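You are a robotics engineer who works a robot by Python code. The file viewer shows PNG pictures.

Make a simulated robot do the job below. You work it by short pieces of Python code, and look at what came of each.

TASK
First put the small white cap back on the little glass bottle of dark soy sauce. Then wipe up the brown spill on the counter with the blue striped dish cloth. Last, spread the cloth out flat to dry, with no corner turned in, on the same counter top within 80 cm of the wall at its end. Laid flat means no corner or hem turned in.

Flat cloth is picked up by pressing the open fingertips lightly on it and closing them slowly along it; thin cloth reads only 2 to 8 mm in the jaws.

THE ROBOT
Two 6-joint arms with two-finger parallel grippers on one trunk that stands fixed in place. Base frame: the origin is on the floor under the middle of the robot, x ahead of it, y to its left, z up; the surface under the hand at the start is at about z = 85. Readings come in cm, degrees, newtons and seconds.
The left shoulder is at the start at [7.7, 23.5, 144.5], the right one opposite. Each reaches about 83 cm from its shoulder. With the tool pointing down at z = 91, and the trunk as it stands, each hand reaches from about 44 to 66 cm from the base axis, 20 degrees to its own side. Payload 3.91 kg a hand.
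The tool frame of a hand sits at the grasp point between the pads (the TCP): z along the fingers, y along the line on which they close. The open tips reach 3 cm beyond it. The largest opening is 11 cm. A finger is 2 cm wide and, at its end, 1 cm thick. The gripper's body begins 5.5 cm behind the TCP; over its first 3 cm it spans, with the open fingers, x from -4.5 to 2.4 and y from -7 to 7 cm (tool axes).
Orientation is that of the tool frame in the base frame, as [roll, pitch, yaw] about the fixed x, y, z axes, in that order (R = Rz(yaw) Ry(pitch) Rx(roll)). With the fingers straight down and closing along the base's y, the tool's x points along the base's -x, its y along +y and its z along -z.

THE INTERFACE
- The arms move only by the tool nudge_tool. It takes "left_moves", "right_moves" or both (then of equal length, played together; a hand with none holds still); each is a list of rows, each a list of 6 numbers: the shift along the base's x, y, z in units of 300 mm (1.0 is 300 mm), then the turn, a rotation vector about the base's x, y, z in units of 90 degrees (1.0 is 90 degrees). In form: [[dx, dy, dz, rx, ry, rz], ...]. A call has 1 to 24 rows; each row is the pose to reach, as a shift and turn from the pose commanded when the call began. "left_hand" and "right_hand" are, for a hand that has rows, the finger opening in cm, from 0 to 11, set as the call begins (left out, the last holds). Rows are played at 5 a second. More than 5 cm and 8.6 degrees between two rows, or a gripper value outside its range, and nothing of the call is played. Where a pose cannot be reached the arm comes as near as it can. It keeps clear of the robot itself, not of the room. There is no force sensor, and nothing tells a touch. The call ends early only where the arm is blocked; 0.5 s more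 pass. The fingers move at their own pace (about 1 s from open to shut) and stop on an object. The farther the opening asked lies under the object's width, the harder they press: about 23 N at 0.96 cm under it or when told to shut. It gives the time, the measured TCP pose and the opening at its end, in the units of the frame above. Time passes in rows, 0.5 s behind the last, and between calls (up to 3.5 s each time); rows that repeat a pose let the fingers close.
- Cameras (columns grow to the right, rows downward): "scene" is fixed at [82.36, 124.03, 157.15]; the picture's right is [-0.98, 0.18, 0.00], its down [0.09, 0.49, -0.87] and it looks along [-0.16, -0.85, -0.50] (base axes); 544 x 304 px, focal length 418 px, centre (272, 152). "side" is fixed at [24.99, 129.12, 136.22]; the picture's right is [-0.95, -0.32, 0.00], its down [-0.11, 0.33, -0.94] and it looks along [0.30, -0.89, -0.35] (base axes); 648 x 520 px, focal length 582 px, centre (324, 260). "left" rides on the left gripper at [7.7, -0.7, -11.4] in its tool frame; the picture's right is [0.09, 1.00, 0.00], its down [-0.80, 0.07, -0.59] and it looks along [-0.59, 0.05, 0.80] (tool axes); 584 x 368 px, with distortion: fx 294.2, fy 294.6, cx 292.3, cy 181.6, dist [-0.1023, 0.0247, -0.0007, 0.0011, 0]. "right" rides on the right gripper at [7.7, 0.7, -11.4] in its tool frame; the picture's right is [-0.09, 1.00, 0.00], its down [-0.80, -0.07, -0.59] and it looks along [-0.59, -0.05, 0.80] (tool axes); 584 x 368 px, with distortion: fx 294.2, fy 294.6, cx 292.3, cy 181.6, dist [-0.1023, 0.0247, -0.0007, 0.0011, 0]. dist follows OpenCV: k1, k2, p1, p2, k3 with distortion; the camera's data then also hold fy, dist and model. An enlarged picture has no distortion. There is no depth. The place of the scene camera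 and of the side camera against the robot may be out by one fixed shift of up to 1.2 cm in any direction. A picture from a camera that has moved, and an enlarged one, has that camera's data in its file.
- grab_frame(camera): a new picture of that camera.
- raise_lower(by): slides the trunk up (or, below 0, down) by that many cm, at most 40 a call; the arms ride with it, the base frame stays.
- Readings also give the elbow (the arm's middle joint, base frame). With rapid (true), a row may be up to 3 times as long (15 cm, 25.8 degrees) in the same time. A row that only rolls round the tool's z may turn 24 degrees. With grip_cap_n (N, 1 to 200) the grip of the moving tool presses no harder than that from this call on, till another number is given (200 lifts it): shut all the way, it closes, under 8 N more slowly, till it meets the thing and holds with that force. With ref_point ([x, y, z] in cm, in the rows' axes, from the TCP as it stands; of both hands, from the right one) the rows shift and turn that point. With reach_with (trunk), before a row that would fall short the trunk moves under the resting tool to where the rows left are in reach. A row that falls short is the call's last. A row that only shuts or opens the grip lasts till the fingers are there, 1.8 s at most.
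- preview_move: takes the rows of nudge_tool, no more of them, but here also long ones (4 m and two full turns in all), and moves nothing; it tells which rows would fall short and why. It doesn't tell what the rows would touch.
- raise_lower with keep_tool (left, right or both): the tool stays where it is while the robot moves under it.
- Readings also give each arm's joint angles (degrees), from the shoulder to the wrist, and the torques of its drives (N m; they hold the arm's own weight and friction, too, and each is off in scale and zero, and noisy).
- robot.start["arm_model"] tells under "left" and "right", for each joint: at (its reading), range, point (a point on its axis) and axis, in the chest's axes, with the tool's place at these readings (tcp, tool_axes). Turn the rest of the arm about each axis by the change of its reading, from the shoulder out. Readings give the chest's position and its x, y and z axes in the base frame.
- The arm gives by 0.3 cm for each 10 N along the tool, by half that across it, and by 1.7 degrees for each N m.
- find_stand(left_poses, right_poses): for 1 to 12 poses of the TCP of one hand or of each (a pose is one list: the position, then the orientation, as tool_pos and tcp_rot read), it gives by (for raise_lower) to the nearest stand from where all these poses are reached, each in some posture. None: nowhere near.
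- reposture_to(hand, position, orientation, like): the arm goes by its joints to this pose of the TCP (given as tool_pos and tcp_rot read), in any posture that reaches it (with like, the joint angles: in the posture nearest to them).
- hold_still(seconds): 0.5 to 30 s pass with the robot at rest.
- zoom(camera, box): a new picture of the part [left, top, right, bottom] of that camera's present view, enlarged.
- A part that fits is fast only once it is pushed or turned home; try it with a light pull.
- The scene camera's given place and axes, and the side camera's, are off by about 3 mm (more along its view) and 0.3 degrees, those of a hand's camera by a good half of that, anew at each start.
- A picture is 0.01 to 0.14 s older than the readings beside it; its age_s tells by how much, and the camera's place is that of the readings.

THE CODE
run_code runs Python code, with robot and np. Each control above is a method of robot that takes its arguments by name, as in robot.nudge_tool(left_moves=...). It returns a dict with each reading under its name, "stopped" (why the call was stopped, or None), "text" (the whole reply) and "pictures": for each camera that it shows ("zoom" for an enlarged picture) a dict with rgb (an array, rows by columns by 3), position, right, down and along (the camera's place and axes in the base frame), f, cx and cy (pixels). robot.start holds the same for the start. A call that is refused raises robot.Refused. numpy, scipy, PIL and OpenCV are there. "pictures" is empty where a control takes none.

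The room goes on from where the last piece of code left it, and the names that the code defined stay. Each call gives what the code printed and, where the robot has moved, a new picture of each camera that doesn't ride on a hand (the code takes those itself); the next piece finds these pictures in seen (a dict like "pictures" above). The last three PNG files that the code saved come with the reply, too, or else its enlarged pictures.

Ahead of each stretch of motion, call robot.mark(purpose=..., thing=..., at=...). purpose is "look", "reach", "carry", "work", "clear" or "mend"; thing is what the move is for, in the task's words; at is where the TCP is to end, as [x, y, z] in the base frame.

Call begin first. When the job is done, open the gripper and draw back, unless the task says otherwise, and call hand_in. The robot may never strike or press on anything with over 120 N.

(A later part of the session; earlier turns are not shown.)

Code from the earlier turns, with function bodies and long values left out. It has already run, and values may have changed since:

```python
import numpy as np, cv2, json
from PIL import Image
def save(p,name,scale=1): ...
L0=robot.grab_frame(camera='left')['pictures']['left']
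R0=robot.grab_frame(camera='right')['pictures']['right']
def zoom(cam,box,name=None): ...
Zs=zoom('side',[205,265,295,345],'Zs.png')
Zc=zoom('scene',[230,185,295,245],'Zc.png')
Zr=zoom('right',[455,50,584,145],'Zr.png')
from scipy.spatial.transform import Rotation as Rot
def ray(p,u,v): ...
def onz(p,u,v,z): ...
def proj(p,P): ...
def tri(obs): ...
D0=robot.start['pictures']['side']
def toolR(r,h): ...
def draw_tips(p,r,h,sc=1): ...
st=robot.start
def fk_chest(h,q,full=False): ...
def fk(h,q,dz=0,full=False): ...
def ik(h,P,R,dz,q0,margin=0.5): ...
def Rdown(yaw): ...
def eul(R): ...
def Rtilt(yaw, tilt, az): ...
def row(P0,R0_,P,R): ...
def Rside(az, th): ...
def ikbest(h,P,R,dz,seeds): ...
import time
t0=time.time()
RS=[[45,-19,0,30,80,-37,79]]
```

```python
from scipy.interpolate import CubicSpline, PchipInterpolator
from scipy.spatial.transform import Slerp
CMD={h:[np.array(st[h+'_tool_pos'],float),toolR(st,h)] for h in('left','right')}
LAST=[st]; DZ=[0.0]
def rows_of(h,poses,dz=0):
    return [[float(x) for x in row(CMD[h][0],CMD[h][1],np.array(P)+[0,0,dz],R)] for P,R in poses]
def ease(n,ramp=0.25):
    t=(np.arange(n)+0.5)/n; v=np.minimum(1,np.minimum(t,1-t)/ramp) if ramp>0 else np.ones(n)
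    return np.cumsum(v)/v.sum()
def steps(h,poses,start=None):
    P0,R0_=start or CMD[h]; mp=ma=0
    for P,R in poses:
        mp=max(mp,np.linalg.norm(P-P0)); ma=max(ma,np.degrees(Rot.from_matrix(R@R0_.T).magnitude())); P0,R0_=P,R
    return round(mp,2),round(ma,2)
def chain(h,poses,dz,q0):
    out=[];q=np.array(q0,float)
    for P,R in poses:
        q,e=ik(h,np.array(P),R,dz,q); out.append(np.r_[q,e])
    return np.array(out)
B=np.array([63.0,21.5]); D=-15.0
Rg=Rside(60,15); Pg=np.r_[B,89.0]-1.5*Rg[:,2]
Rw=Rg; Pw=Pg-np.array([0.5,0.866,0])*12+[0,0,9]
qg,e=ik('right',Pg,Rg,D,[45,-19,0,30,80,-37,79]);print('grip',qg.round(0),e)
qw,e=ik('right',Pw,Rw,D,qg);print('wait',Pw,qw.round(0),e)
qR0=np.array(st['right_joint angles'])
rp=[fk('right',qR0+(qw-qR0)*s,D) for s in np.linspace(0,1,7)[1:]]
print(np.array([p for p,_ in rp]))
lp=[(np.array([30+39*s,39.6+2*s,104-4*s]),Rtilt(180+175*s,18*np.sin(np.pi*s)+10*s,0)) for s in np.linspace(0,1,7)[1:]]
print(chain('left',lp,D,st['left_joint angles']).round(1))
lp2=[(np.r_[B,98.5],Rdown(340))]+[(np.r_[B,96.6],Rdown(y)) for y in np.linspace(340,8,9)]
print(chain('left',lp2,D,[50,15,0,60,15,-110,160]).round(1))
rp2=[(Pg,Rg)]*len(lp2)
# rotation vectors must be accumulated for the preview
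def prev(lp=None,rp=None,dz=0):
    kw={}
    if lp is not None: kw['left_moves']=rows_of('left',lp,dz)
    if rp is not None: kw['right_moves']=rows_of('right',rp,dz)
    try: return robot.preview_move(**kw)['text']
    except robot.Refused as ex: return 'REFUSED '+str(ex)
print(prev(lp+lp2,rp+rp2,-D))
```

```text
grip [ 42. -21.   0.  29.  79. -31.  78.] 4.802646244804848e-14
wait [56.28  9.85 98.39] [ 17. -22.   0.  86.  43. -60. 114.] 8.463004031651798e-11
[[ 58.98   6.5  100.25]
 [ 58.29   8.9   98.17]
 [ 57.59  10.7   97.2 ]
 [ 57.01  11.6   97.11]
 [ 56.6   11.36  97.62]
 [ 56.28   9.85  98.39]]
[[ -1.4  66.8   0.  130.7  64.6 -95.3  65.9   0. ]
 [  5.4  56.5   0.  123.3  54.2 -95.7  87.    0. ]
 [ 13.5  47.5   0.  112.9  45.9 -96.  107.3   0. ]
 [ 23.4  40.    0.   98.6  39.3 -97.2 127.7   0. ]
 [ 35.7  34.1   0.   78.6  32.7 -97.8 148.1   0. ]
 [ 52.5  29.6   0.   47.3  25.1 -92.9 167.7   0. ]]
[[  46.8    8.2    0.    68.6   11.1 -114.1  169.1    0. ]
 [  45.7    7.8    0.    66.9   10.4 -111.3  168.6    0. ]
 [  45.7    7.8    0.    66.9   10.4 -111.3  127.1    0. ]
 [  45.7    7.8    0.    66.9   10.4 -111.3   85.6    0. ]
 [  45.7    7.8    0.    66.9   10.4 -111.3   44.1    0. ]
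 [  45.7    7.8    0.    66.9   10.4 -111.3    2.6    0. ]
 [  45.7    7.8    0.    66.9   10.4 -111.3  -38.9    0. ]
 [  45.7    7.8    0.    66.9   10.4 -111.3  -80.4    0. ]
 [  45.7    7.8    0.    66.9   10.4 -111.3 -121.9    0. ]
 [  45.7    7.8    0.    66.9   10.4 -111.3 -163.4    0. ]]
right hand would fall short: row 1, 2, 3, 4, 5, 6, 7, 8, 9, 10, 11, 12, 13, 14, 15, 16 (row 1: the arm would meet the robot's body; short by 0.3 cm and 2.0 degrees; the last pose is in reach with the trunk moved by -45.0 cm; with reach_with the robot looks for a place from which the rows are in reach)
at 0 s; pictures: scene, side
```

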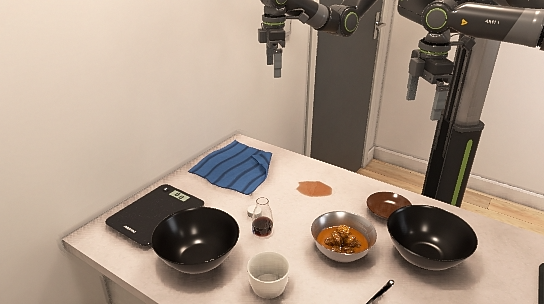

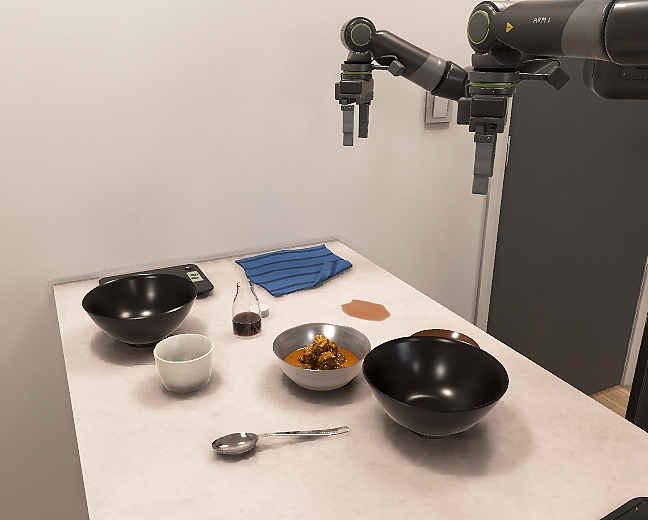

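```python
import re
def jpath(h,qa,qb,n,dz=0): return [fk(h,np.array(qa,float)+(np.array(qb,float)-np.array(qa,float))*s,dz) for s in np.linspace(0,1,n+1)[1:]]
def shortinfo(t):
    m=re.search(r'\((row \d+:[^;]*;[^;]*)',t); return m.group(1) if m else t
for j1 in(20,30,40,45,50,55,60,65,70):
    res=None
    for j2 in np.arange(-22.5,-5,1.5):
        qa=[j1,-5,0,40,40,-60,60]; qb=[j1,j2,0,30,80,-32,79]
        t=prev(rp=jpath('right',qR0,qa,4)+jpath('right',qa,qb,4))
        if 'short' not in t: res=j2;break
    print(j1,res,t[:100])
```

```text
20 -10.5 every row is in reach
30 -13.5 every row is in reach
40 -16.5 every row is in reach
45 -18.0 every row is in reach
50 -18.0 every row is in reach
55 -19.5 every row is in reach
60 -21.0 every row is in reach
65 -21.0 every row is in reach
70 -21.0 every row is in reach
at 0 s; pictures: scene, side
```

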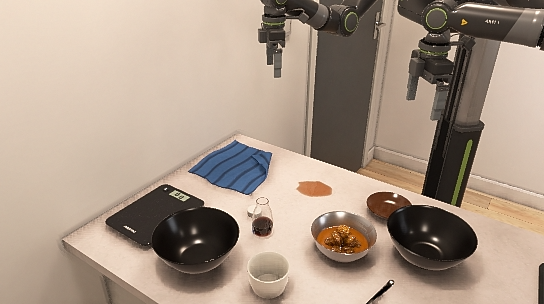

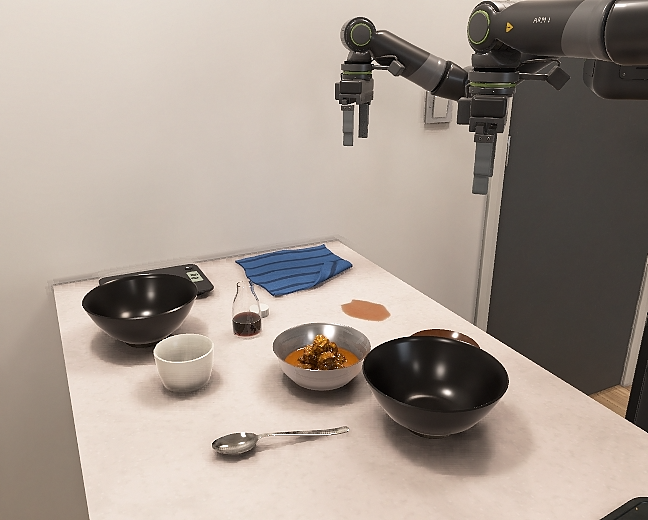

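```python
def j2min(j1): return max(-21,-5.2-0.265*j1)
def cloth_d(B):
    pts=np.array([[60.4,3.9],[64.8,18.1],[71.3,25.9]]);d=[]
    for a,b in zip(pts[:-1],pts[1:]):
        t=np.clip((B-a)@(b-a)/((b-a)@(b-a)),0,1);d.append(np.linalg.norm(B-a-t*(b-a)))
    return min(d)
res=[]
for Bx in(56,58,60,61.5,63):
  for By in(12,15,18,20,22):
    Bq=np.array([Bx,By],float)
    if cloth_d(Bq)<3.6 or np.linalg.norm(Bq-[50.8,24.7])<9: continue
    for dz in(-6,-8,-10,-12,-14,-16):
      q,e=ik('left',np.r_[Bq,98.0],Rdown(180),dz,[50,15,0,60,15,-110,0])
      if e>0.01 or q[5]<-113.8: continue
      for az in(65,70,75,80,85,90):
        R=Rside(az,16);P=np.r_[Bq,89.0]-1.5*R[:,2]
        qr,e=ik('right',P,R,dz,[45,-15,0,30,80,-37,79])
        if e<0.01 and qr[3]>15 and qr[1]-j2min(qr[0])>0: print(Bq,dz,az,'Lj6 %.1f'%q[5],'R',qr.round(0),'margin %.1f'%(qr[1]-j2min(qr[0])),'cloth %.1f'%cloth_d(Bq))
```

```text
[56. 12.] -6 75 Lj6 -107.5 R [ 33. -11.   0.  29.  82. -54.  65.] margin 2.5 cloth 6.6
[56. 12.] -8 75 Lj6 -110.9 R [ 29. -12.   0.  39.  76. -55.  74.] margin 0.8 cloth 6.6
[56. 12.] -8 80 Lj6 -110.9 R [ 34. -11.   0.  32.  78. -59.  70.] margin 3.4 cloth 6.6
[56. 12.] -8 85 Lj6 -110.9 R [ 41. -10.   0.  19.  83. -62.  63.] margin 6.5 cloth 6.6
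[56. 15.] -6 75 Lj6 -108.3 R [ 38. -14.   0.  18.  88. -50.  59.] margin 1.8 cloth 7.5
[56. 15.] -8 80 Lj6 -111.8 R [ 38. -13.   0.  23.  81. -56.  65.] margin 2.2 cloth 7.5
[58. 12.] -6 65 Lj6 -105.1 R [ 30. -13.   0.  33.  84. -44.  67.] margin 0.1 cloth 4.7
[58. 12.] -6 70 Lj6 -105.1 R [ 35. -12.   0.  25.  87. -49.  63.] margin 2.9 cloth 4.7
[58. 12.] -8 70 Lj6 -108.5 R [ 31. -12.   0.  37.  78. -50.  73.] margin 1.0 cloth 4.7
[58. 12.] -8 75 Lj6 -108.5 R [ 36. -11.   0.  29.  82. -54.  69.] margin 3.7 cloth 4.7
[58. 12.] -10 75 Lj6 -111.8 R [ 32. -12.   0.  39.  75. -56.  77.] margin 2.1 cloth 4.7
[58. 12.] -10 80 Lj6 -111.8 R [ 37. -10.   0.  31.  78. -59.  72.] margin 4.8 cloth 4.7
[58. 12.] -10 85 Lj6 -111.8 R [ 45.  -9.   0.  16.  84. -63.  64.] margin 8.1 cloth 4.7
[58. 15.] -8 75 Lj6 -109.3 R [ 41. -13.   0.  19.  87. -51.  62.] margin 2.9 cloth 5.6
[58. 15.] -10 75 Lj6 -112.6 R [ 35. -14.   0.  33.  77. -52.  74.] margin 0.6 cloth 5.6
[58. 15.] -10 80 Lj6 -112.6 R [ 42. -13.   0.  22.  82. -56.  68.] margin 3.7 cloth 5.6
[60. 15.] -8 65 Lj6 -106.6 R [ 37. -15.   0.  25.  88. -41.  65.] margin 0.2 cloth 3.7
[60. 15.] -10 70 Lj6 -109.9 R [ 37. -14.   0.  29.  81. -47.  72.] margin 1.0 cloth 3.7
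[60. 15.] -10 75 Lj6 -109.9 R [ 45. -13.   0.  17.  87. -51.  64.] margin 4.5 cloth 3.7
[60. 15.] -12 75 Lj6 -113.0 R [ 39. -13.   0.  32.  77. -52.  76.] margin 2.2 cloth 3.7
[60. 15.] -12 80 Lj6 -113.0 R [ 46. -12.   0.  19.  83. -56.  69.] margin 5.5 cloth 3.7
[60. 18.] -10 70 Lj6 -110.3 R [ 44. -16.   0.  17.  90. -43.  63.] margin 0.8 cloth 4.6
[60. 18.] -12 75 Lj6 -113.5 R [ 44. -15.   0.  21.  83. -48.  70.] margin 1.6 cloth 4.6
at 0 s; pictures: none, as the robot has not moved
```

```python
B=np.array([59.7,16.3]); D=-11.0; AZ=74
Rg=Rside(AZ,16); Pg=np.r_[B,89.0]-1.5*Rg[:,2]
qg,e=ik('right',Pg,Rg,D,[45,-19,0,30,80,-37,79]);print('grip',Pg,qg.round(0),e)
for Pw,Rw in [([60,1,104],Rside(74,25)),([62,0,104],Rside(74,30)),([60,2,104],Rside(80,35))]:
    qw,e=ik('right',np.array(Pw,float),Rw,D,qg);print('wait',Pw,qw.round(0),round(e,2),j2min(qw[0]))
Pw,Rw=np.array([61,1,104.]),Rside(76,30)
qw,e=ik('right',Pw,Rw,D,qg);print(qw.round(0))
rp=jpath('right',qR0,qw,6,D);print(np.array([p for p,_ in rp]))
print('rot',np.degrees(Rot.from_matrix(Rw@CMD['right'][1].T).magnitude()))
lp=[(np.array([30+39*s,39.6+2*s,107.9-8*s]),Rtilt(180+170*s,18*np.sin(np.pi*s)+15*s,0)) for s in np.linspace(0,1,7)[1:]]
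print(chain('left',lp,D,st['left_joint angles']).round(1))
lp2=[(np.r_[B,101],Rtilt(330,15,-30)),(np.r_[B,97],Rtilt(330,15,-30)),(np.r_[B,98.3],Rdown(330)),(np.r_[B,98.3],Rdown(330))]+[(np.r_[B,96.6],Rdown(y)) for y in np.linspace(330,-2,9)]
print(chain('left',lp2,D,[50,15,0,60,15,-110,160]).round(1))
rp2=[(Pw,Rw)]*2+[(Pg-6*Rg[:,2]+[0,0,1],Rg)]+[(Pg,Rg)]*(len(lp2)-3)
print(chain('right',rp2[:4],D,qw).round(1))
print(prev(lp+lp2,rp+rp2,-D))
```

```text
grip [59.3  14.91 89.41] [ 41. -14.   0.  26.  81. -49.  71.] 1.626099181591605e-13
wait [60, 1, 104] [ 31.  -4.   0.  80.  56. -78. 119.] 0.0 -13.298737477828166
wait [62, 0, 104] [ 35.  -2.   0.  76.  54. -79. 120.] 0.0 -14.419177941893118
wait [60, 2, 104] [ 36.  -5.   0.  77.  49. -87. 119.] 0.0 -14.721947416974164
[ 34.  -3.   0.  77.  53. -81. 119.]
[[ 60.12   3.98 105.54]
 [ 60.6    3.99 104.16]
 [ 60.91   3.78 103.37]
 [ 61.08   3.25 103.13]
 [ 61.11   2.34 103.37]
 [ 61.     1.   104.  ]]
rot 115.52270858904159
[[ -2.5  65.7   0.  130.7  62.6 -94.4  64.3   0. ]
 [  3.2  54.9   0.  123.1  51.1 -92.9  84.    0. ]
 [ 10.3  45.7   0.  112.6  42.7 -91.  103.3   0. ]
 [ 19.6  38.4   0.   98.4  36.8 -90.2 123.2   0. ]
 [ 31.3  32.8   0.   79.1  31.6 -89.6 143.4   0. ]
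 [ 47.2  28.6   0.   49.5  25.9 -84.6 162.9   0. ]]
[[  34.6    1.8    0.    88.3   10.1 -107.6  161.8    0. ]
 [  31.9    1.     0.    84.4    8.8 -101.2  160.2    0. ]
 [  40.4    0.     0.    73.7    3.6 -112.6  160.6    0. ]
 [  40.4    0.     0.    73.7    3.6 -112.6  160.6    0. ]
 [  39.5   -0.2    0.    71.8    3.2 -109.9  160.3    0. ]
 [  39.5   -0.2    0.    71.9    3.2 -109.9  118.8    0. ]
 [  39.5   -0.2    0.    71.9    3.2 -109.9   77.3    0. ]
 [  39.5   -0.2    0.    71.9    3.2 -109.9   35.8    0. ]
 [  39.5   -0.2    0.    71.9    3.2 -109.9   -5.7    0. ]
 [  39.5   -0.2    0.    71.9    3.2 -109.9  -47.2    0. ]
 [  39.5   -0.2    0.    71.8    3.2 -109.9  -88.7    0. ]
 [  39.5   -0.2    0.    71.8    3.2 -109.9 -130.2    0. ]
 [  39.5   -0.2    0.    71.8    3.2 -109.9 -171.5    0.1]]
[[ 34.3  -3.2   0.   76.7  53.2 -80.9 119.2   0. ]
 [ 34.3  -3.2   0.   76.7  53.2 -80.9 119.2   0. ]
 [ 27.7 -11.8   0.   53.7  67.7 -59.4  88.8   0. ]
 [ 40.6 -14.3   0.   25.9  80.8 -49.3  71.4   0. ]]
left hand would fall short: row 19 (row 19: joint 6 at its end (1 is at the shoulder); short by 0.2 cm and 15.0 degrees; another posture of the arm reaches the last pose; with reach_with the robot looks for a place from which the rows are in reach)
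at 0 s; pictures: scene, side
```

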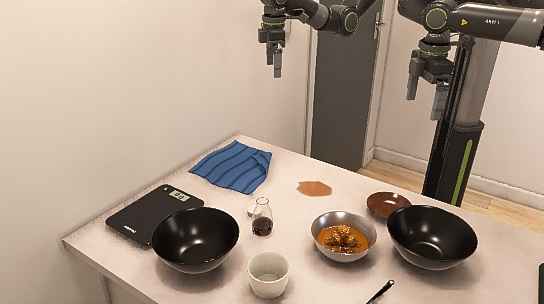

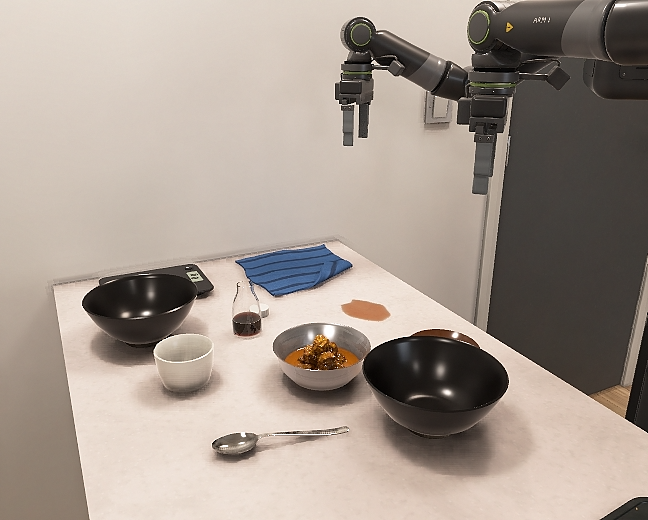

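```python
def show(r):
    for k in('clock','stopped','left_tool_pos','left_tcp_rot','left_opening','left_joint angles','left_joint torques','right_tool_pos','right_tcp_rot','right_opening','right_joint angles','right_joint torques','chest position'):
        print(k,r.get(k))
def go(lp=None,rp=None,lh=None,rh=None,quiet=False,**kw):
    if lp is not None: kw['left_moves']=rows_of('left',lp)
    if rp is not None: kw['right_moves']=rows_of('right',rp)
    if lh is not None: kw['left_hand']=float(lh)
    if rh is not None: kw['right_hand']=float(rh)
    r=robot.nudge_tool(**kw); LAST[0]=r
    for h,p in(('left',lp),('right',rp)):
        if p is not None:
            if r['stopped'] is None: CMD[h]=[np.array(p[-1][0],float),p[-1][1]]
            else: CMD[h]=[np.array(r[h+'_tool_pos'],float),toolR(r,h)]
    if r['stopped'] is not None: print('STOPPED',r['text'])
    elif not quiet: show(r)
    return r
def trunk(by,keep=None):
    z0=LAST[0]['chest position'][2]
    r=robot.raise_lower(by=float(by),**({'keep_tool':keep} if keep else {})); LAST[0]=r; DZ[0]+=by
    for h in('left','right'):
        if keep not in(h,'both'): CMD[h][0]=CMD[h][0]+[0,0,by]
    show(r); return r
def jpathe(h,qa,qb,n,dz,ramp=0.25):
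    qa=np.array(qa,float);qb=np.array(qb,float)
    # joint-space path with the model's small offset blended out
    P0,R0m=fk(h,qa,dz); dP=CMD[h][0]-P0; dR=Rot.from_matrix(CMD[h][1]@R0m.T).as_rotvec()
    out=[]
    for s in ease(n,ramp):
        P,R=fk(h,qa+(qb-qa)*s,dz); out.append((P+dP*(1-s),Rot.from_rotvec(dR*(1-s)).as_matrix()@R))
    return out
Rb=Rtilt(348,14,-12); Cb=np.array([69.5,41.5,94.4]); Pb=Cb-2.3*Rb[:,2]
print(Pb, ik('left',Pb,Rb,-11,[47,28,0,49,25,-84,162]))
Ppre=Pb+[0,0,14]
P0,R00=CMD['left']
lp=[(P0+(Ppre-P0)*s,Rtilt(180+168*s,14*s+12*np.sin(np.pi*s),-12*s)) for s in ease(24,0.12)]
rp=jpathe('right',qR0,qw,24,0,0.3)
print(steps('left',lp),steps('right',rp))
t=prev(lp,rp);print(t)
if 'short' not in t:
    robot.mark(purpose='reach',thing='little glass bottle of soy sauce',at=[float(x) for x in Pb])
    r=go(lp,rp,lh=6.0,rh=9.0)
    L1=robot.grab_frame(camera='left')['pictures']['left'];R1=robot.grab_frame(camera='right')['pictures']['right']
    save(L1,'L1.png',2);save(R1,'R1.png',2); st1=r
```

```text
[68.96 41.62 96.63] (array([ 48.25,  28.03,   0.  ,  40.91,  28.47, -79.54, 157.62]), np.float64(1.4302872048678822e-13))
(np.float64(1.89), np.float64(8.3)) (np.float64(0.53), np.float64(7.31))
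every row is in reach
clock 6.0
stopped None
left_tool_pos [68.71, 41.67, 110.65]
left_tcp_rot [179.9, -13.9, -12.2]
left_opening 6.01
left_joint angles [46.7, 29.7, 0.0, 50.0, 29.6, -86.6, 160.3]
left_joint torques [17.62, 9.08, -0.05, 6.1, 0.09, 0.2, 0.08]
right_tool_pos [60.84, 0.74, 115.22]
right_tcp_rot [-179.6, -60.1, 75.6]
right_opening 9.01
right_joint angles [33.3, -3.2, 0.0, 79.4, 53.0, -82.1, 120.4]
right_joint torques [15.81, -0.64, 0.99, 5.18, 0.92, 0.43, -0.09]
chest position [0.73, 0.2, 144.6]
at 6 s; pictures: scene, side, L1.png, R1.png
```

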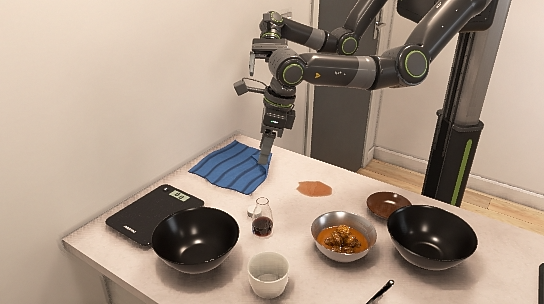

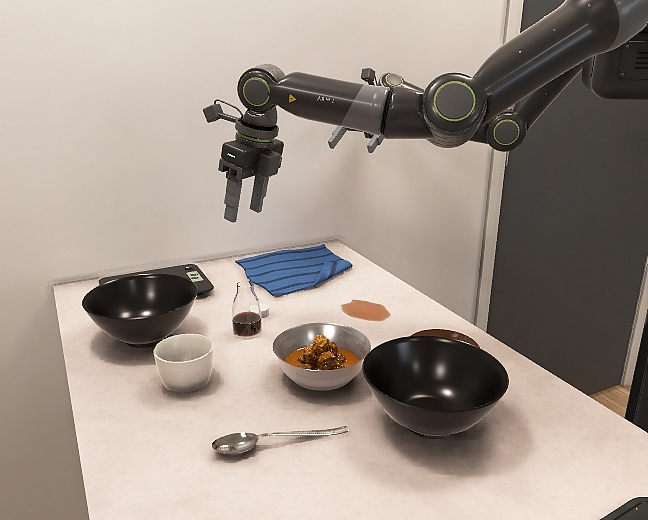

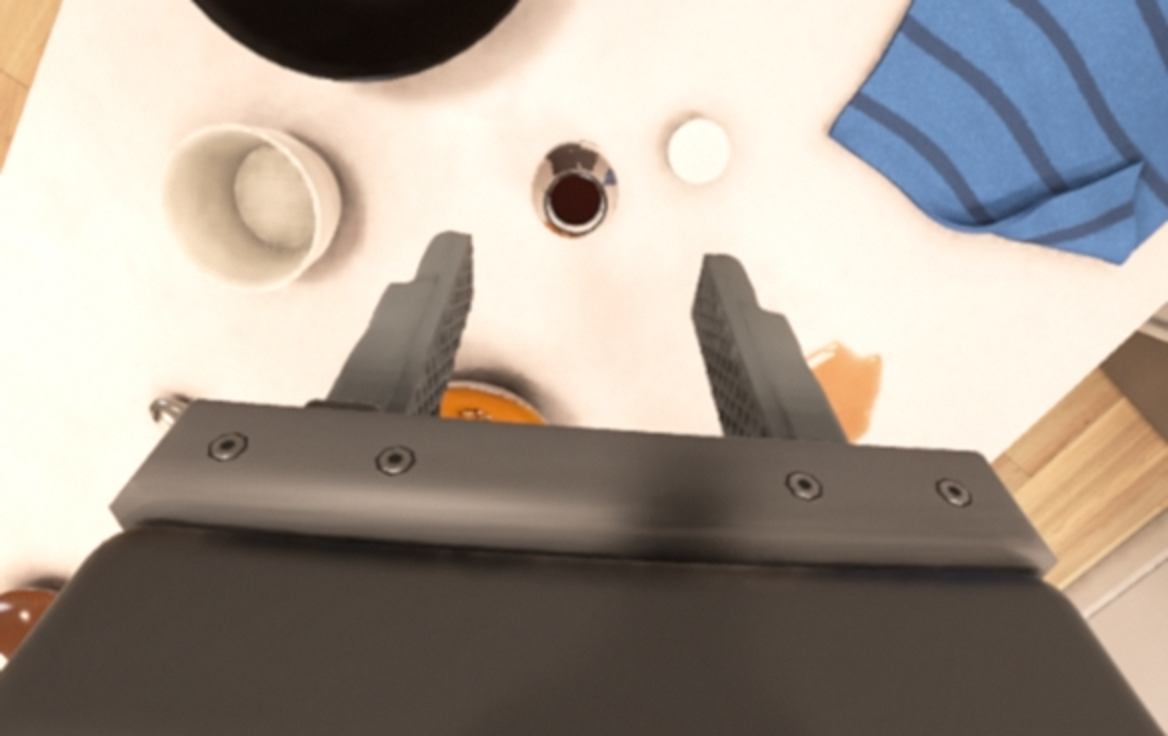

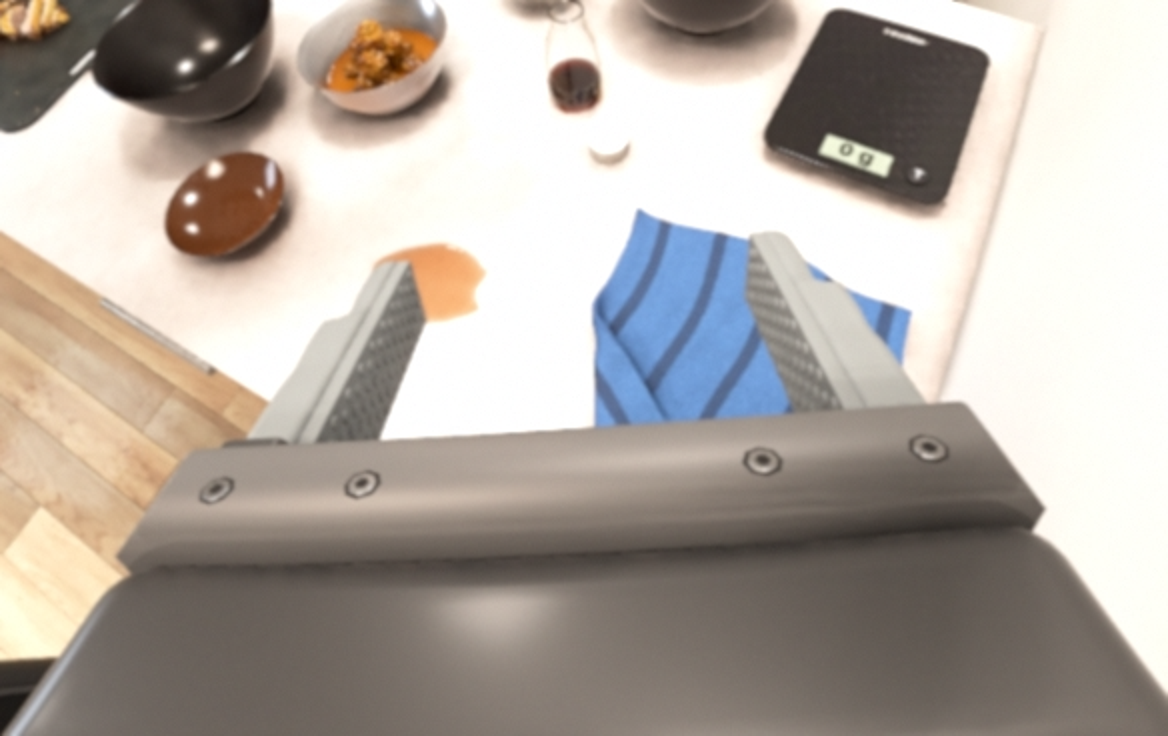

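```python
def camtool(p,r,h):
    R=toolR(r,h);return R.T@(p['position']-np.array(r[h+'_tool_pos'])),(R.T@np.stack([p['right'],p['down'],p['along']],1)).T.round(4).tolist()
for p,r_,h in((L0,st,'left'),(L1,st1,'left'),(R0,st,'right'),(R1,st1,'right')): print(camtool(p,r_,h))
ZL1=zoom('left',[258,50,372,124],'ZL1.png'); ZR1=zoom('right',[250,0,350,90],'ZR1.png')
print({k:v for k,v in ZL1.items() if k!='rgb'})
Zs1=zoom('side',[205,265,295,345])
Zc1=zoom('scene',[230,190,295,245])
```

```text
(array([  7.57,  -0.74, -11.38]), [[0.0867, 0.9962, -0.0015], [-0.8012, 0.0689, -0.5945], [-0.5921, 0.0528, 0.8042]])
(array([  7.88,  -0.6 , -11.39]), [[0.0892, 0.996, 0.0019], [-0.7989, 0.0728, -0.597], [-0.5948, 0.0518, 0.8022]])
(array([  7.49,   0.69, -11.5 ]), [[-0.0879, 0.9962, -0.0006], [-0.8007, -0.071, -0.5949], [-0.5926, -0.0518, 0.8038]])
(array([  7.85,   0.7 , -11.27]), [[-0.0892, 0.996, 0.0], [-0.8009, -0.0717, -0.5945], [-0.5921, -0.0532, 0.8041]])
{'position': array([ 73.64,  41.24, 123.6 ]), 'right': array([-0.13, -0.99,  0.02]), 'down': array([-0.91,  0.12,  0.39]), 'along': array([-0.39,  0.03, -0.92]), 'f': 1420.0, 'cx': 179.4, 'cy': 650.9, 'age_s': 0.031}
at 6 s; pictures: ZL1.png, ZR1.png
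```

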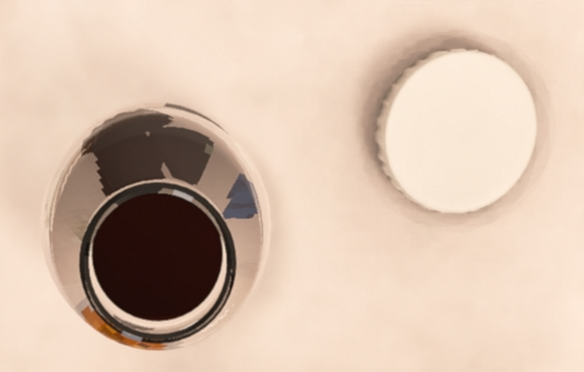

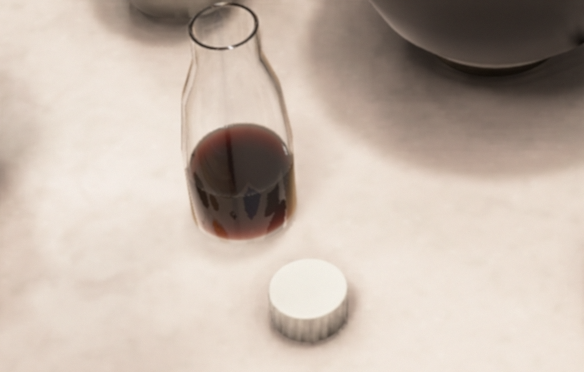

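```python
mo=[(ZL1,158,261.5),(ZR1,224,26),(Zr,517,243),(Zs,293,123),(Zc,272,81)]
ca=[(ZL1,462,131),(ZR1,308,288),(Zr,153,207),(Zs,382,276),(Zc,231,124)]
for o in(mo,ca): print(tri(o),tri(o[:3]),tri(o[:2]))
print('mouth dia',np.linalg.norm(onz(ZL1,80,261,95.1)-onz(ZL1,236,261,95.1)),np.linalg.norm(onz(ZL1,158,180,95.1)-onz(ZL1,158,343,95.1)))
print('cap dia',np.linalg.norm(onz(ZL1,386,140,86.8)-onz(ZL1,537,122,86.8)))
print('cloth corner',tri([(L1,828/2,133/2),(R1,639/2,209/2),(R0,867/2,206/2)]))
print('fold end',tri([(L1,1122/2,264/2),(R0,582/2,83/2)]),'tip',tri([(L1,1143/2,162/2),(R0,595/2,182/2)]))
print('spill tip',onz(L1,838/2,340/2,85),onz(R1,487/2,273/2,85),onz(Zc,442,21,85),tri([(L1,838/2,340/2),(R1,487/2,273/2),(Zc,442,21)]))
```

```text
(array([69.62, 41.52, 95.04]), [0.27, 0.04, 0.07, 0.2, 0.44]) (array([69.74, 41.57, 94.93]), [0.15, 0.14, 0.02]) (array([69.74, 41.57, 94.94]), [0.14, 0.14])
(array([70.69, 33.88, 86.8 ]), [0.25, 0.08, 0.09, 0.28, 0.44]) (array([70.77, 33.86, 86.77]), [0.17, 0.17, 0.04]) (array([70.78, 33.87, 86.8 ]), [0.17, 0.17])
mouth dia 3.044567227491631 3.096509404826364
cap dia 3.700727599677111
cloth corner (array([70.95, 25.64, 86.02]), [0.13, 0.21, 0.12])
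fold end (array([60.31,  3.91, 86.28]), [0.05, 0.05]) tip (array([67.31,  4.26, 86.59]), [0.05, 0.05])
spill tip [56.75 24.17 85.  ] [56.51 24.6  85.  ] [56.17 23.81 85.  ] (array([56.57, 24.32, 85.31]), [0.3, 0.05, 0.27])
at 6 s; pictures: none, as the robot has not moved
```

```python
LOG=[]
def logpose(r,pl=None,pr=None):
    for h,p in(('left',pl),('right',pr)):
        d=np.array(r[h+'_tool_pos'])-CMD[h][0]
        c=None
        if p is not None: c=p['position']-CMD[h][1]@np.array([7.7,-0.7 if h=='left' else 0.7,-11.4])-CMD[h][0]
        LOG.append((h,d,c)); print(h,'read-cmd',d,'cam-cmd',c,'rot',np.degrees(Rot.from_matrix(toolR(r,h)@CMD[h][1].T).as_rotvec()))
def hands():
    return robot.grab_frame(camera='left')['pictures']['left'],robot.grab_frame(camera='right')['pictures']['right']
logpose(st1,L1,R1)
st2=trunk(-11)
L2,R2=hands();logpose(st2,L2,R2)
ZL2=zoom('left',[222,50,362,170],'ZL2.png')
Zs2=zoom('side',[190,235,310,345],'Zs2.png')
print({k:v for k,v in ZL2.items() if k!='rgb'})
```

```text
left read-cmd [-0.25  0.05  0.02] cam-cmd [-0.07 -0.08  0.04] rot [-0.07  0.12 -0.22]
right read-cmd [-0.16 -0.26  0.22] cam-cmd [-0.08 -0.11  0.27] rot [ 0.15  0.17 -0.05]
clock 7.9
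stopped None
left_tool_pos [68.56, 41.58, 99.71]
left_tcp_rot [179.9, -13.9, -12.2]
left_opening 6.01
left_joint angles [46.7, 29.8, 0.0, 50.2, 29.6, -86.7, 160.4]
left_joint torques [17.83, 8.5, -0.01, 5.82, -0.02, 0.35, 0.01]
right_tool_pos [60.87, 0.77, 104.32]
right_tcp_rot [-179.5, -60.1, 75.7]
right_opening 9.01
right_joint angles [33.5, -3.2, 0.0, 79.4, 53.0, -82.1, 120.5]
right_joint torques [14.91, -0.41, 1.2, 5.21, 0.92, 0.5, -0.08]
chest position [0.61, 0.13, 133.53]
left read-cmd [-0.4  -0.04  0.08] cam-cmd [-0.17  0.01 -0.06] rot [-0.07  0.12 -0.22]
right read-cmd [-0.13 -0.23  0.32] cam-cmd [-0.08 -0.07  0.34] rot [0.16 0.22 0.13]
{'position': array([ 73.54,  41.33, 112.5 ]), 'right': array([-0.13, -0.99,  0.02]), 'down': array([-0.91,  0.12,  0.39]), 'along': array([-0.39,  0.03, -0.92]), 'f': 888.3, 'cx': 293.3, 'cy': 407.1, 'age_s': 0.035}
at 8 s; pictures: scene, side, ZL2.png, Zs2.png
```

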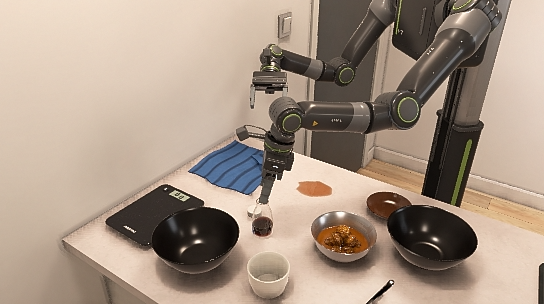

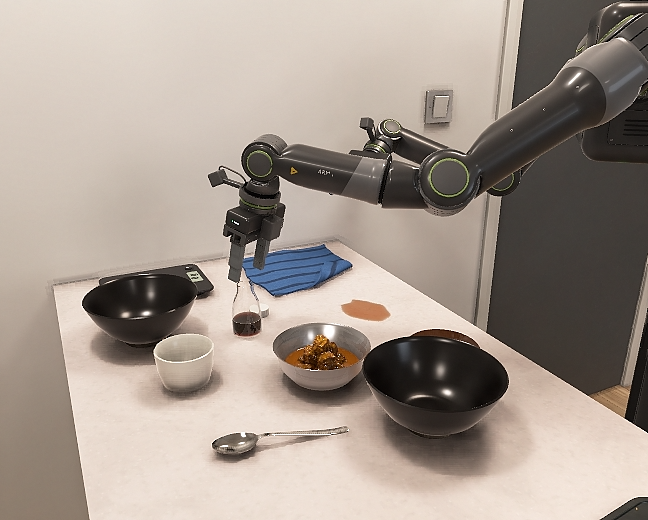

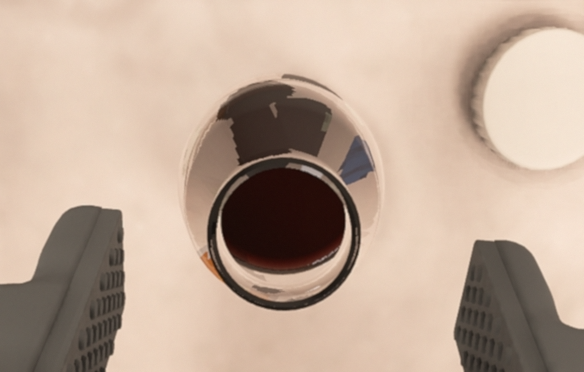

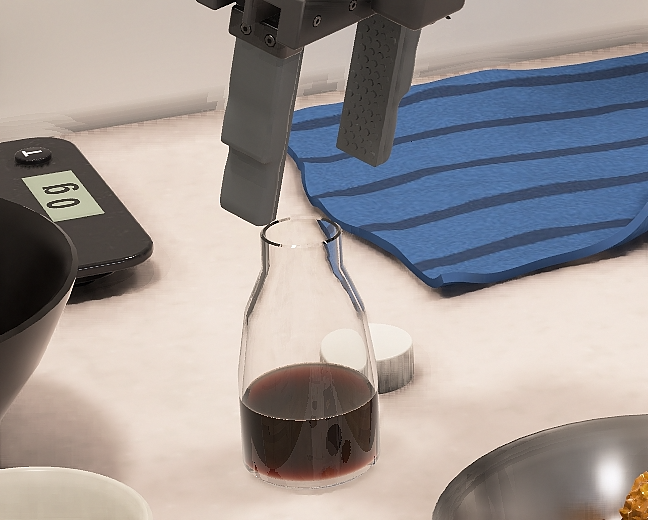

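```python
def nomcam(p,h):
    # the camera's data in the tool frame (nominal mount)
    s=1 if h=='left' else -1
    q=dict(p); q['position']=np.array([7.72,-0.68*s,-11.39])
    A=np.array([[0.088*s,0.9961,0.0],[-0.8006,0.0708*s,-0.595],[-0.5928,0.0524*s,0.8037]])
    q['right'],q['down'],q['along']=A
    return q
T2=nomcam(ZL2,'left')
print(proj(T2,[[1,-3,3],[-1,-3,3],[1,3,3],[-1,3,3]]))
def circle_fit(p,uv,n,guess):
    # circle with normal n seen at pixels uv; radius given in guess[3]
    pass
print(tri([(ZL2,284,233)]+mo[:3]),onz(ZL2,284,233,95.0), 'dia',np.linalg.norm(onz(ZL2,207,233,95.0)-onz(ZL2,361,233,95.0)))
im=ZL2['rgb'].astype(np.uint8).copy()
im=cv2.resize(im,None,fx=2,fy=2,interpolation=cv2.INTER_CUBIC)
for s in(1,-1):
    q=proj(T2,[[1,3*s,0],[1,3*s,3],[-1,3*s,3],[-1,3*s,0]])*2
    cv2.polylines(im,[np.round(q*16).astype(np.int32)],False,(255,0,0),1,cv2.LINE_AA,4)
Image.fromarray(im).save('a.png')
```

```text
[[126.19 214.42]
 [128.7  313.79]
 [466.78 242.24]
 [445.39 337.82]]
(array([69.78, 41.6 , 94.89]), [0.12, 0.11, 0.18, 0.04]) [69.93 41.59 95.  ] dia 3.040203357368623
at 8 s; pictures: a.png
```

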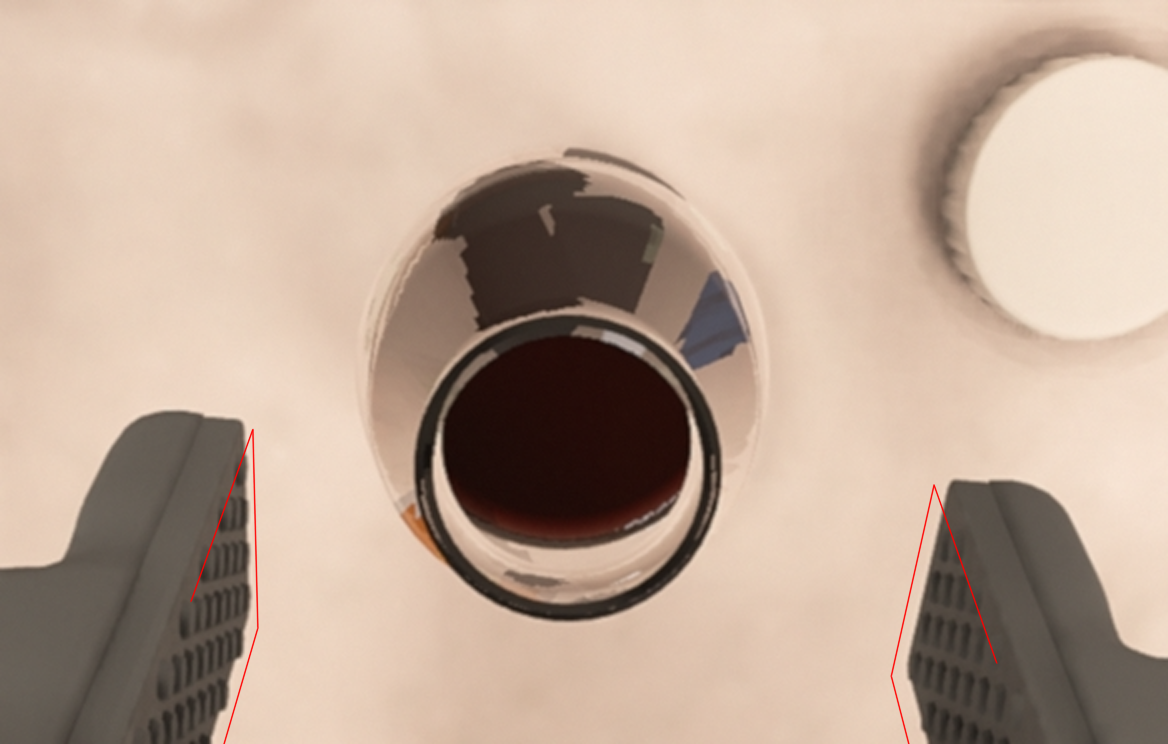

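```python
def line(h,P,R=None,n=6,ramp=0.35):
    P0,Ra=CMD[h]; R=Ra if R is None else R; rv=Rot.from_matrix(R@Ra.T).as_rotvec()
    return [(P0+(np.array(P,float)-P0)*s,Rot.from_rotvec(rv*s).as_matrix()@Ra) for s in ease(n,ramp)]
def hold(h,n=1): return [(CMD[h][0].copy(),CMD[h][1].copy())]*n
Cb=np.array([69.93,41.6,94.35]); Pb=Cb-2.3*Rb[:,2]
robot.mark(purpose='reach',thing='little glass bottle of soy sauce',at=[float(x) for x in Pb])
r=go(line('left',Pb,Rb,5),quiet=True)
r=go(hold('left'),lh=1.8)
L3,R3=hands();logpose(r,L3,R3)
ZL3=zoom('left',[222,70,362,190],'ZL3.png')
Zs3=zoom('side',[190,235,310,345],'Zs3.png')
```

```text
clock 10.4
stopped None
left_tool_pos [69.02, 41.77, 96.46]
left_tcp_rot [179.8, -14.0, -12.2]
left_opening 3.06
left_joint angles [47.1, 28.5, 0.0, 43.3, 29.1, -80.5, 157.9]
left_joint torques [18.97, 8.65, -0.17, 6.59, 0.09, 0.21, 0.07]
right_tool_pos [60.9, 0.76, 104.31]
right_tcp_rot [-179.6, -60.0, 75.7]
right_opening 9.01
right_joint angles [33.4, -3.2, 0.0, 79.3, 53.0, -82.0, 120.4]
right_joint torques [14.98, -0.59, 0.98, 5.43, 0.9, 0.42, -0.05]
chest position [0.65, 0.14, 133.53]
left read-cmd [-0.37  0.05 -0.12] cam-cmd [-0.21  0.02 -0.08] rot [-0.19  0.04 -0.25]
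right read-cmd [-0.1  -0.24  0.31] cam-cmd [-0.02 -0.22  0.24] rot [0.05 0.19 0.05]
at 10 s; pictures: scene, side, ZL3.png, Zs3.png
```

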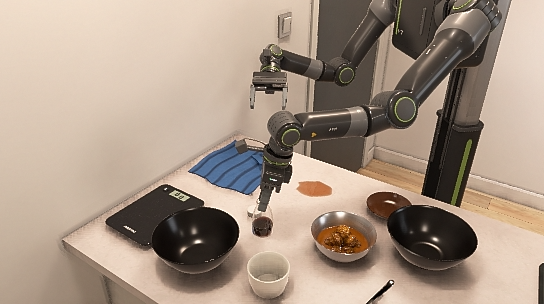

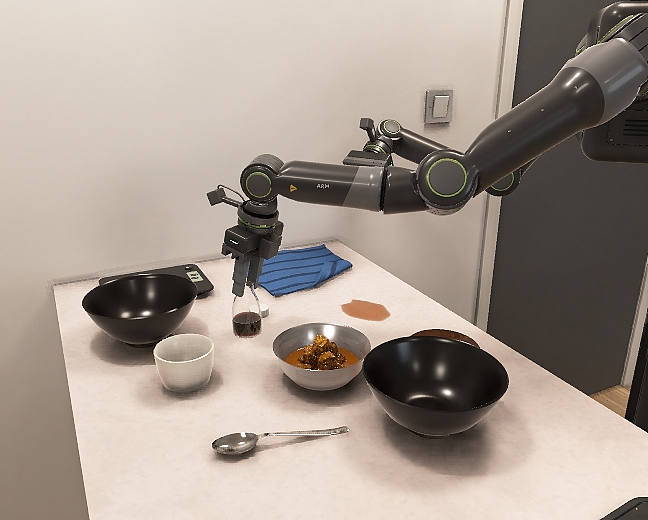

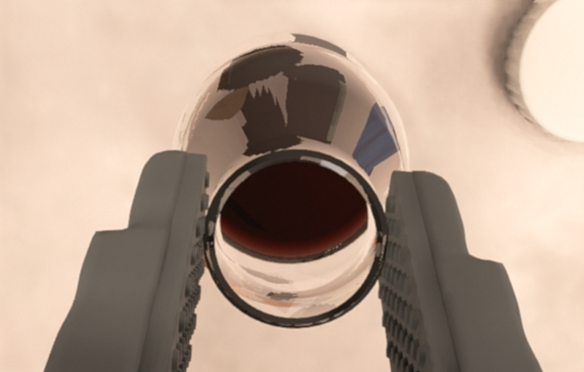

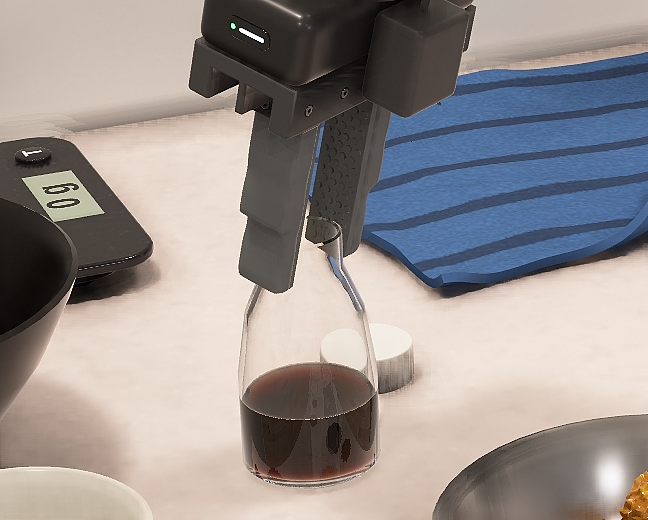

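```python
def Rz(a): return Rot.from_euler('z',a,degrees=True).as_matrix()
def bez(ctrl,s):
    c=[np.array(x,float) for x in ctrl]
    while len(c)>1: c=[a+(b-a)*s for a,b in zip(c[:-1],c[1:])]
    return c[0]
def curve(ctrl,n,ramp=0.3):
    ss=np.linspace(0,1,400);pts=np.array([bez(ctrl,s) for s in ss]);L=np.r_[0,np.cumsum(np.linalg.norm(np.diff(pts,axis=0),axis=1))]
    e=ease(n,ramp); return [bez(ctrl,np.interp(x*L[-1],L,ss)) for x in e],e
Cs=np.r_[B,94.33]
pts,e=curve([Cb,Cb+[0,0,6],Cb+[-7,-3,3.5],Cs+[1,7,3.5],Cs+[0,0,6],Cs],20,0.45)
lp=[]
for C,s in zip(pts,e):
    k=np.clip((s-0.05)/0.9,0,1);R=Rz(-16*k)@Rb; lp.append((C-2.3*R[:,2],R))
print(np.array(pts)[:,:]-[0,0,94.35]);print(steps('left',lp))
t=prev(lp);print(t)
if 'short' not in t:
    robot.mark(purpose='carry',thing='little glass bottle of soy sauce',at=[float(x) for x in lp[-1][0]])
    r=go(lp)
    L4,R4=hands();logpose(r,L4,R4)
    u,v=proj(D0,[np.r_[B,91]])[0]
    Zs4=zoom('side',[int(u-60),int(v-55),int(u+60),int(v+55)],'Zs4.png')
    save(R4,'R4.png',2)
    ZL4=zoom('left',[222,70,362,190],'ZL4.png')
```

```text
[[69.93 41.6   0.16]
 [69.89 41.58  0.65]
 [69.73 41.49  1.43]
 [69.25 41.15  2.39]
 [68.36 40.32  3.18]
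 [67.26 39.01  3.65]
 [66.11 37.26  3.89]
 [64.96 35.13  4.  ]
 [63.84 32.61  4.05]
 [62.83 29.88  4.05]
 [61.97 27.1   4.03]
 [61.26 24.43  3.98]
 [60.73 22.07  3.85]
 [60.32 20.02  3.59]
 [60.02 18.33  3.13]
 [59.82 17.12  2.36]
 [59.73 16.52  1.41]
 [59.71 16.34  0.63]
 [59.7  16.3   0.14]
 [59.7  16.3  -0.02]]
(np.float64(2.9), np.float64(1.62))
every row is in reach
clock 15.3
stopped None
left_tool_pos [58.97, 16.49, 96.56]
left_tcp_rot [179.9, -13.7, -27.8]
left_opening 3.06
left_joint angles [30.5, 0.5, 0.0, 86.9, 7.4, -103.1, 161.9]
left_joint torques [15.46, 1.69, -0.13, 6.53, 0.14, 0.48, 0.06]
right_tool_pos [60.89, 0.73, 104.21]
right_tcp_rot [-179.6, -60.1, 75.7]
right_opening 9.01
right_joint angles [33.5, -3.1, 0.0, 79.1, 53.1, -82.0, 120.4]
right_joint torques [15.26, -0.82, 1.07, 5.43, 0.9, 0.38, -0.03]
chest position [0.64, -0.01, 133.44]
left read-cmd [-0.24 -0.07 -0.  ] cam-cmd [-0.07 -0.13  0.03] rot [0.05 0.31 0.18]
right read-cmd [-0.11 -0.27  0.21] cam-cmd [-0.01 -0.29  0.22] rot [0.15 0.17 0.05]
at 15 s; pictures: scene, side, Zs4.png, R4.png, ZL4.png
```

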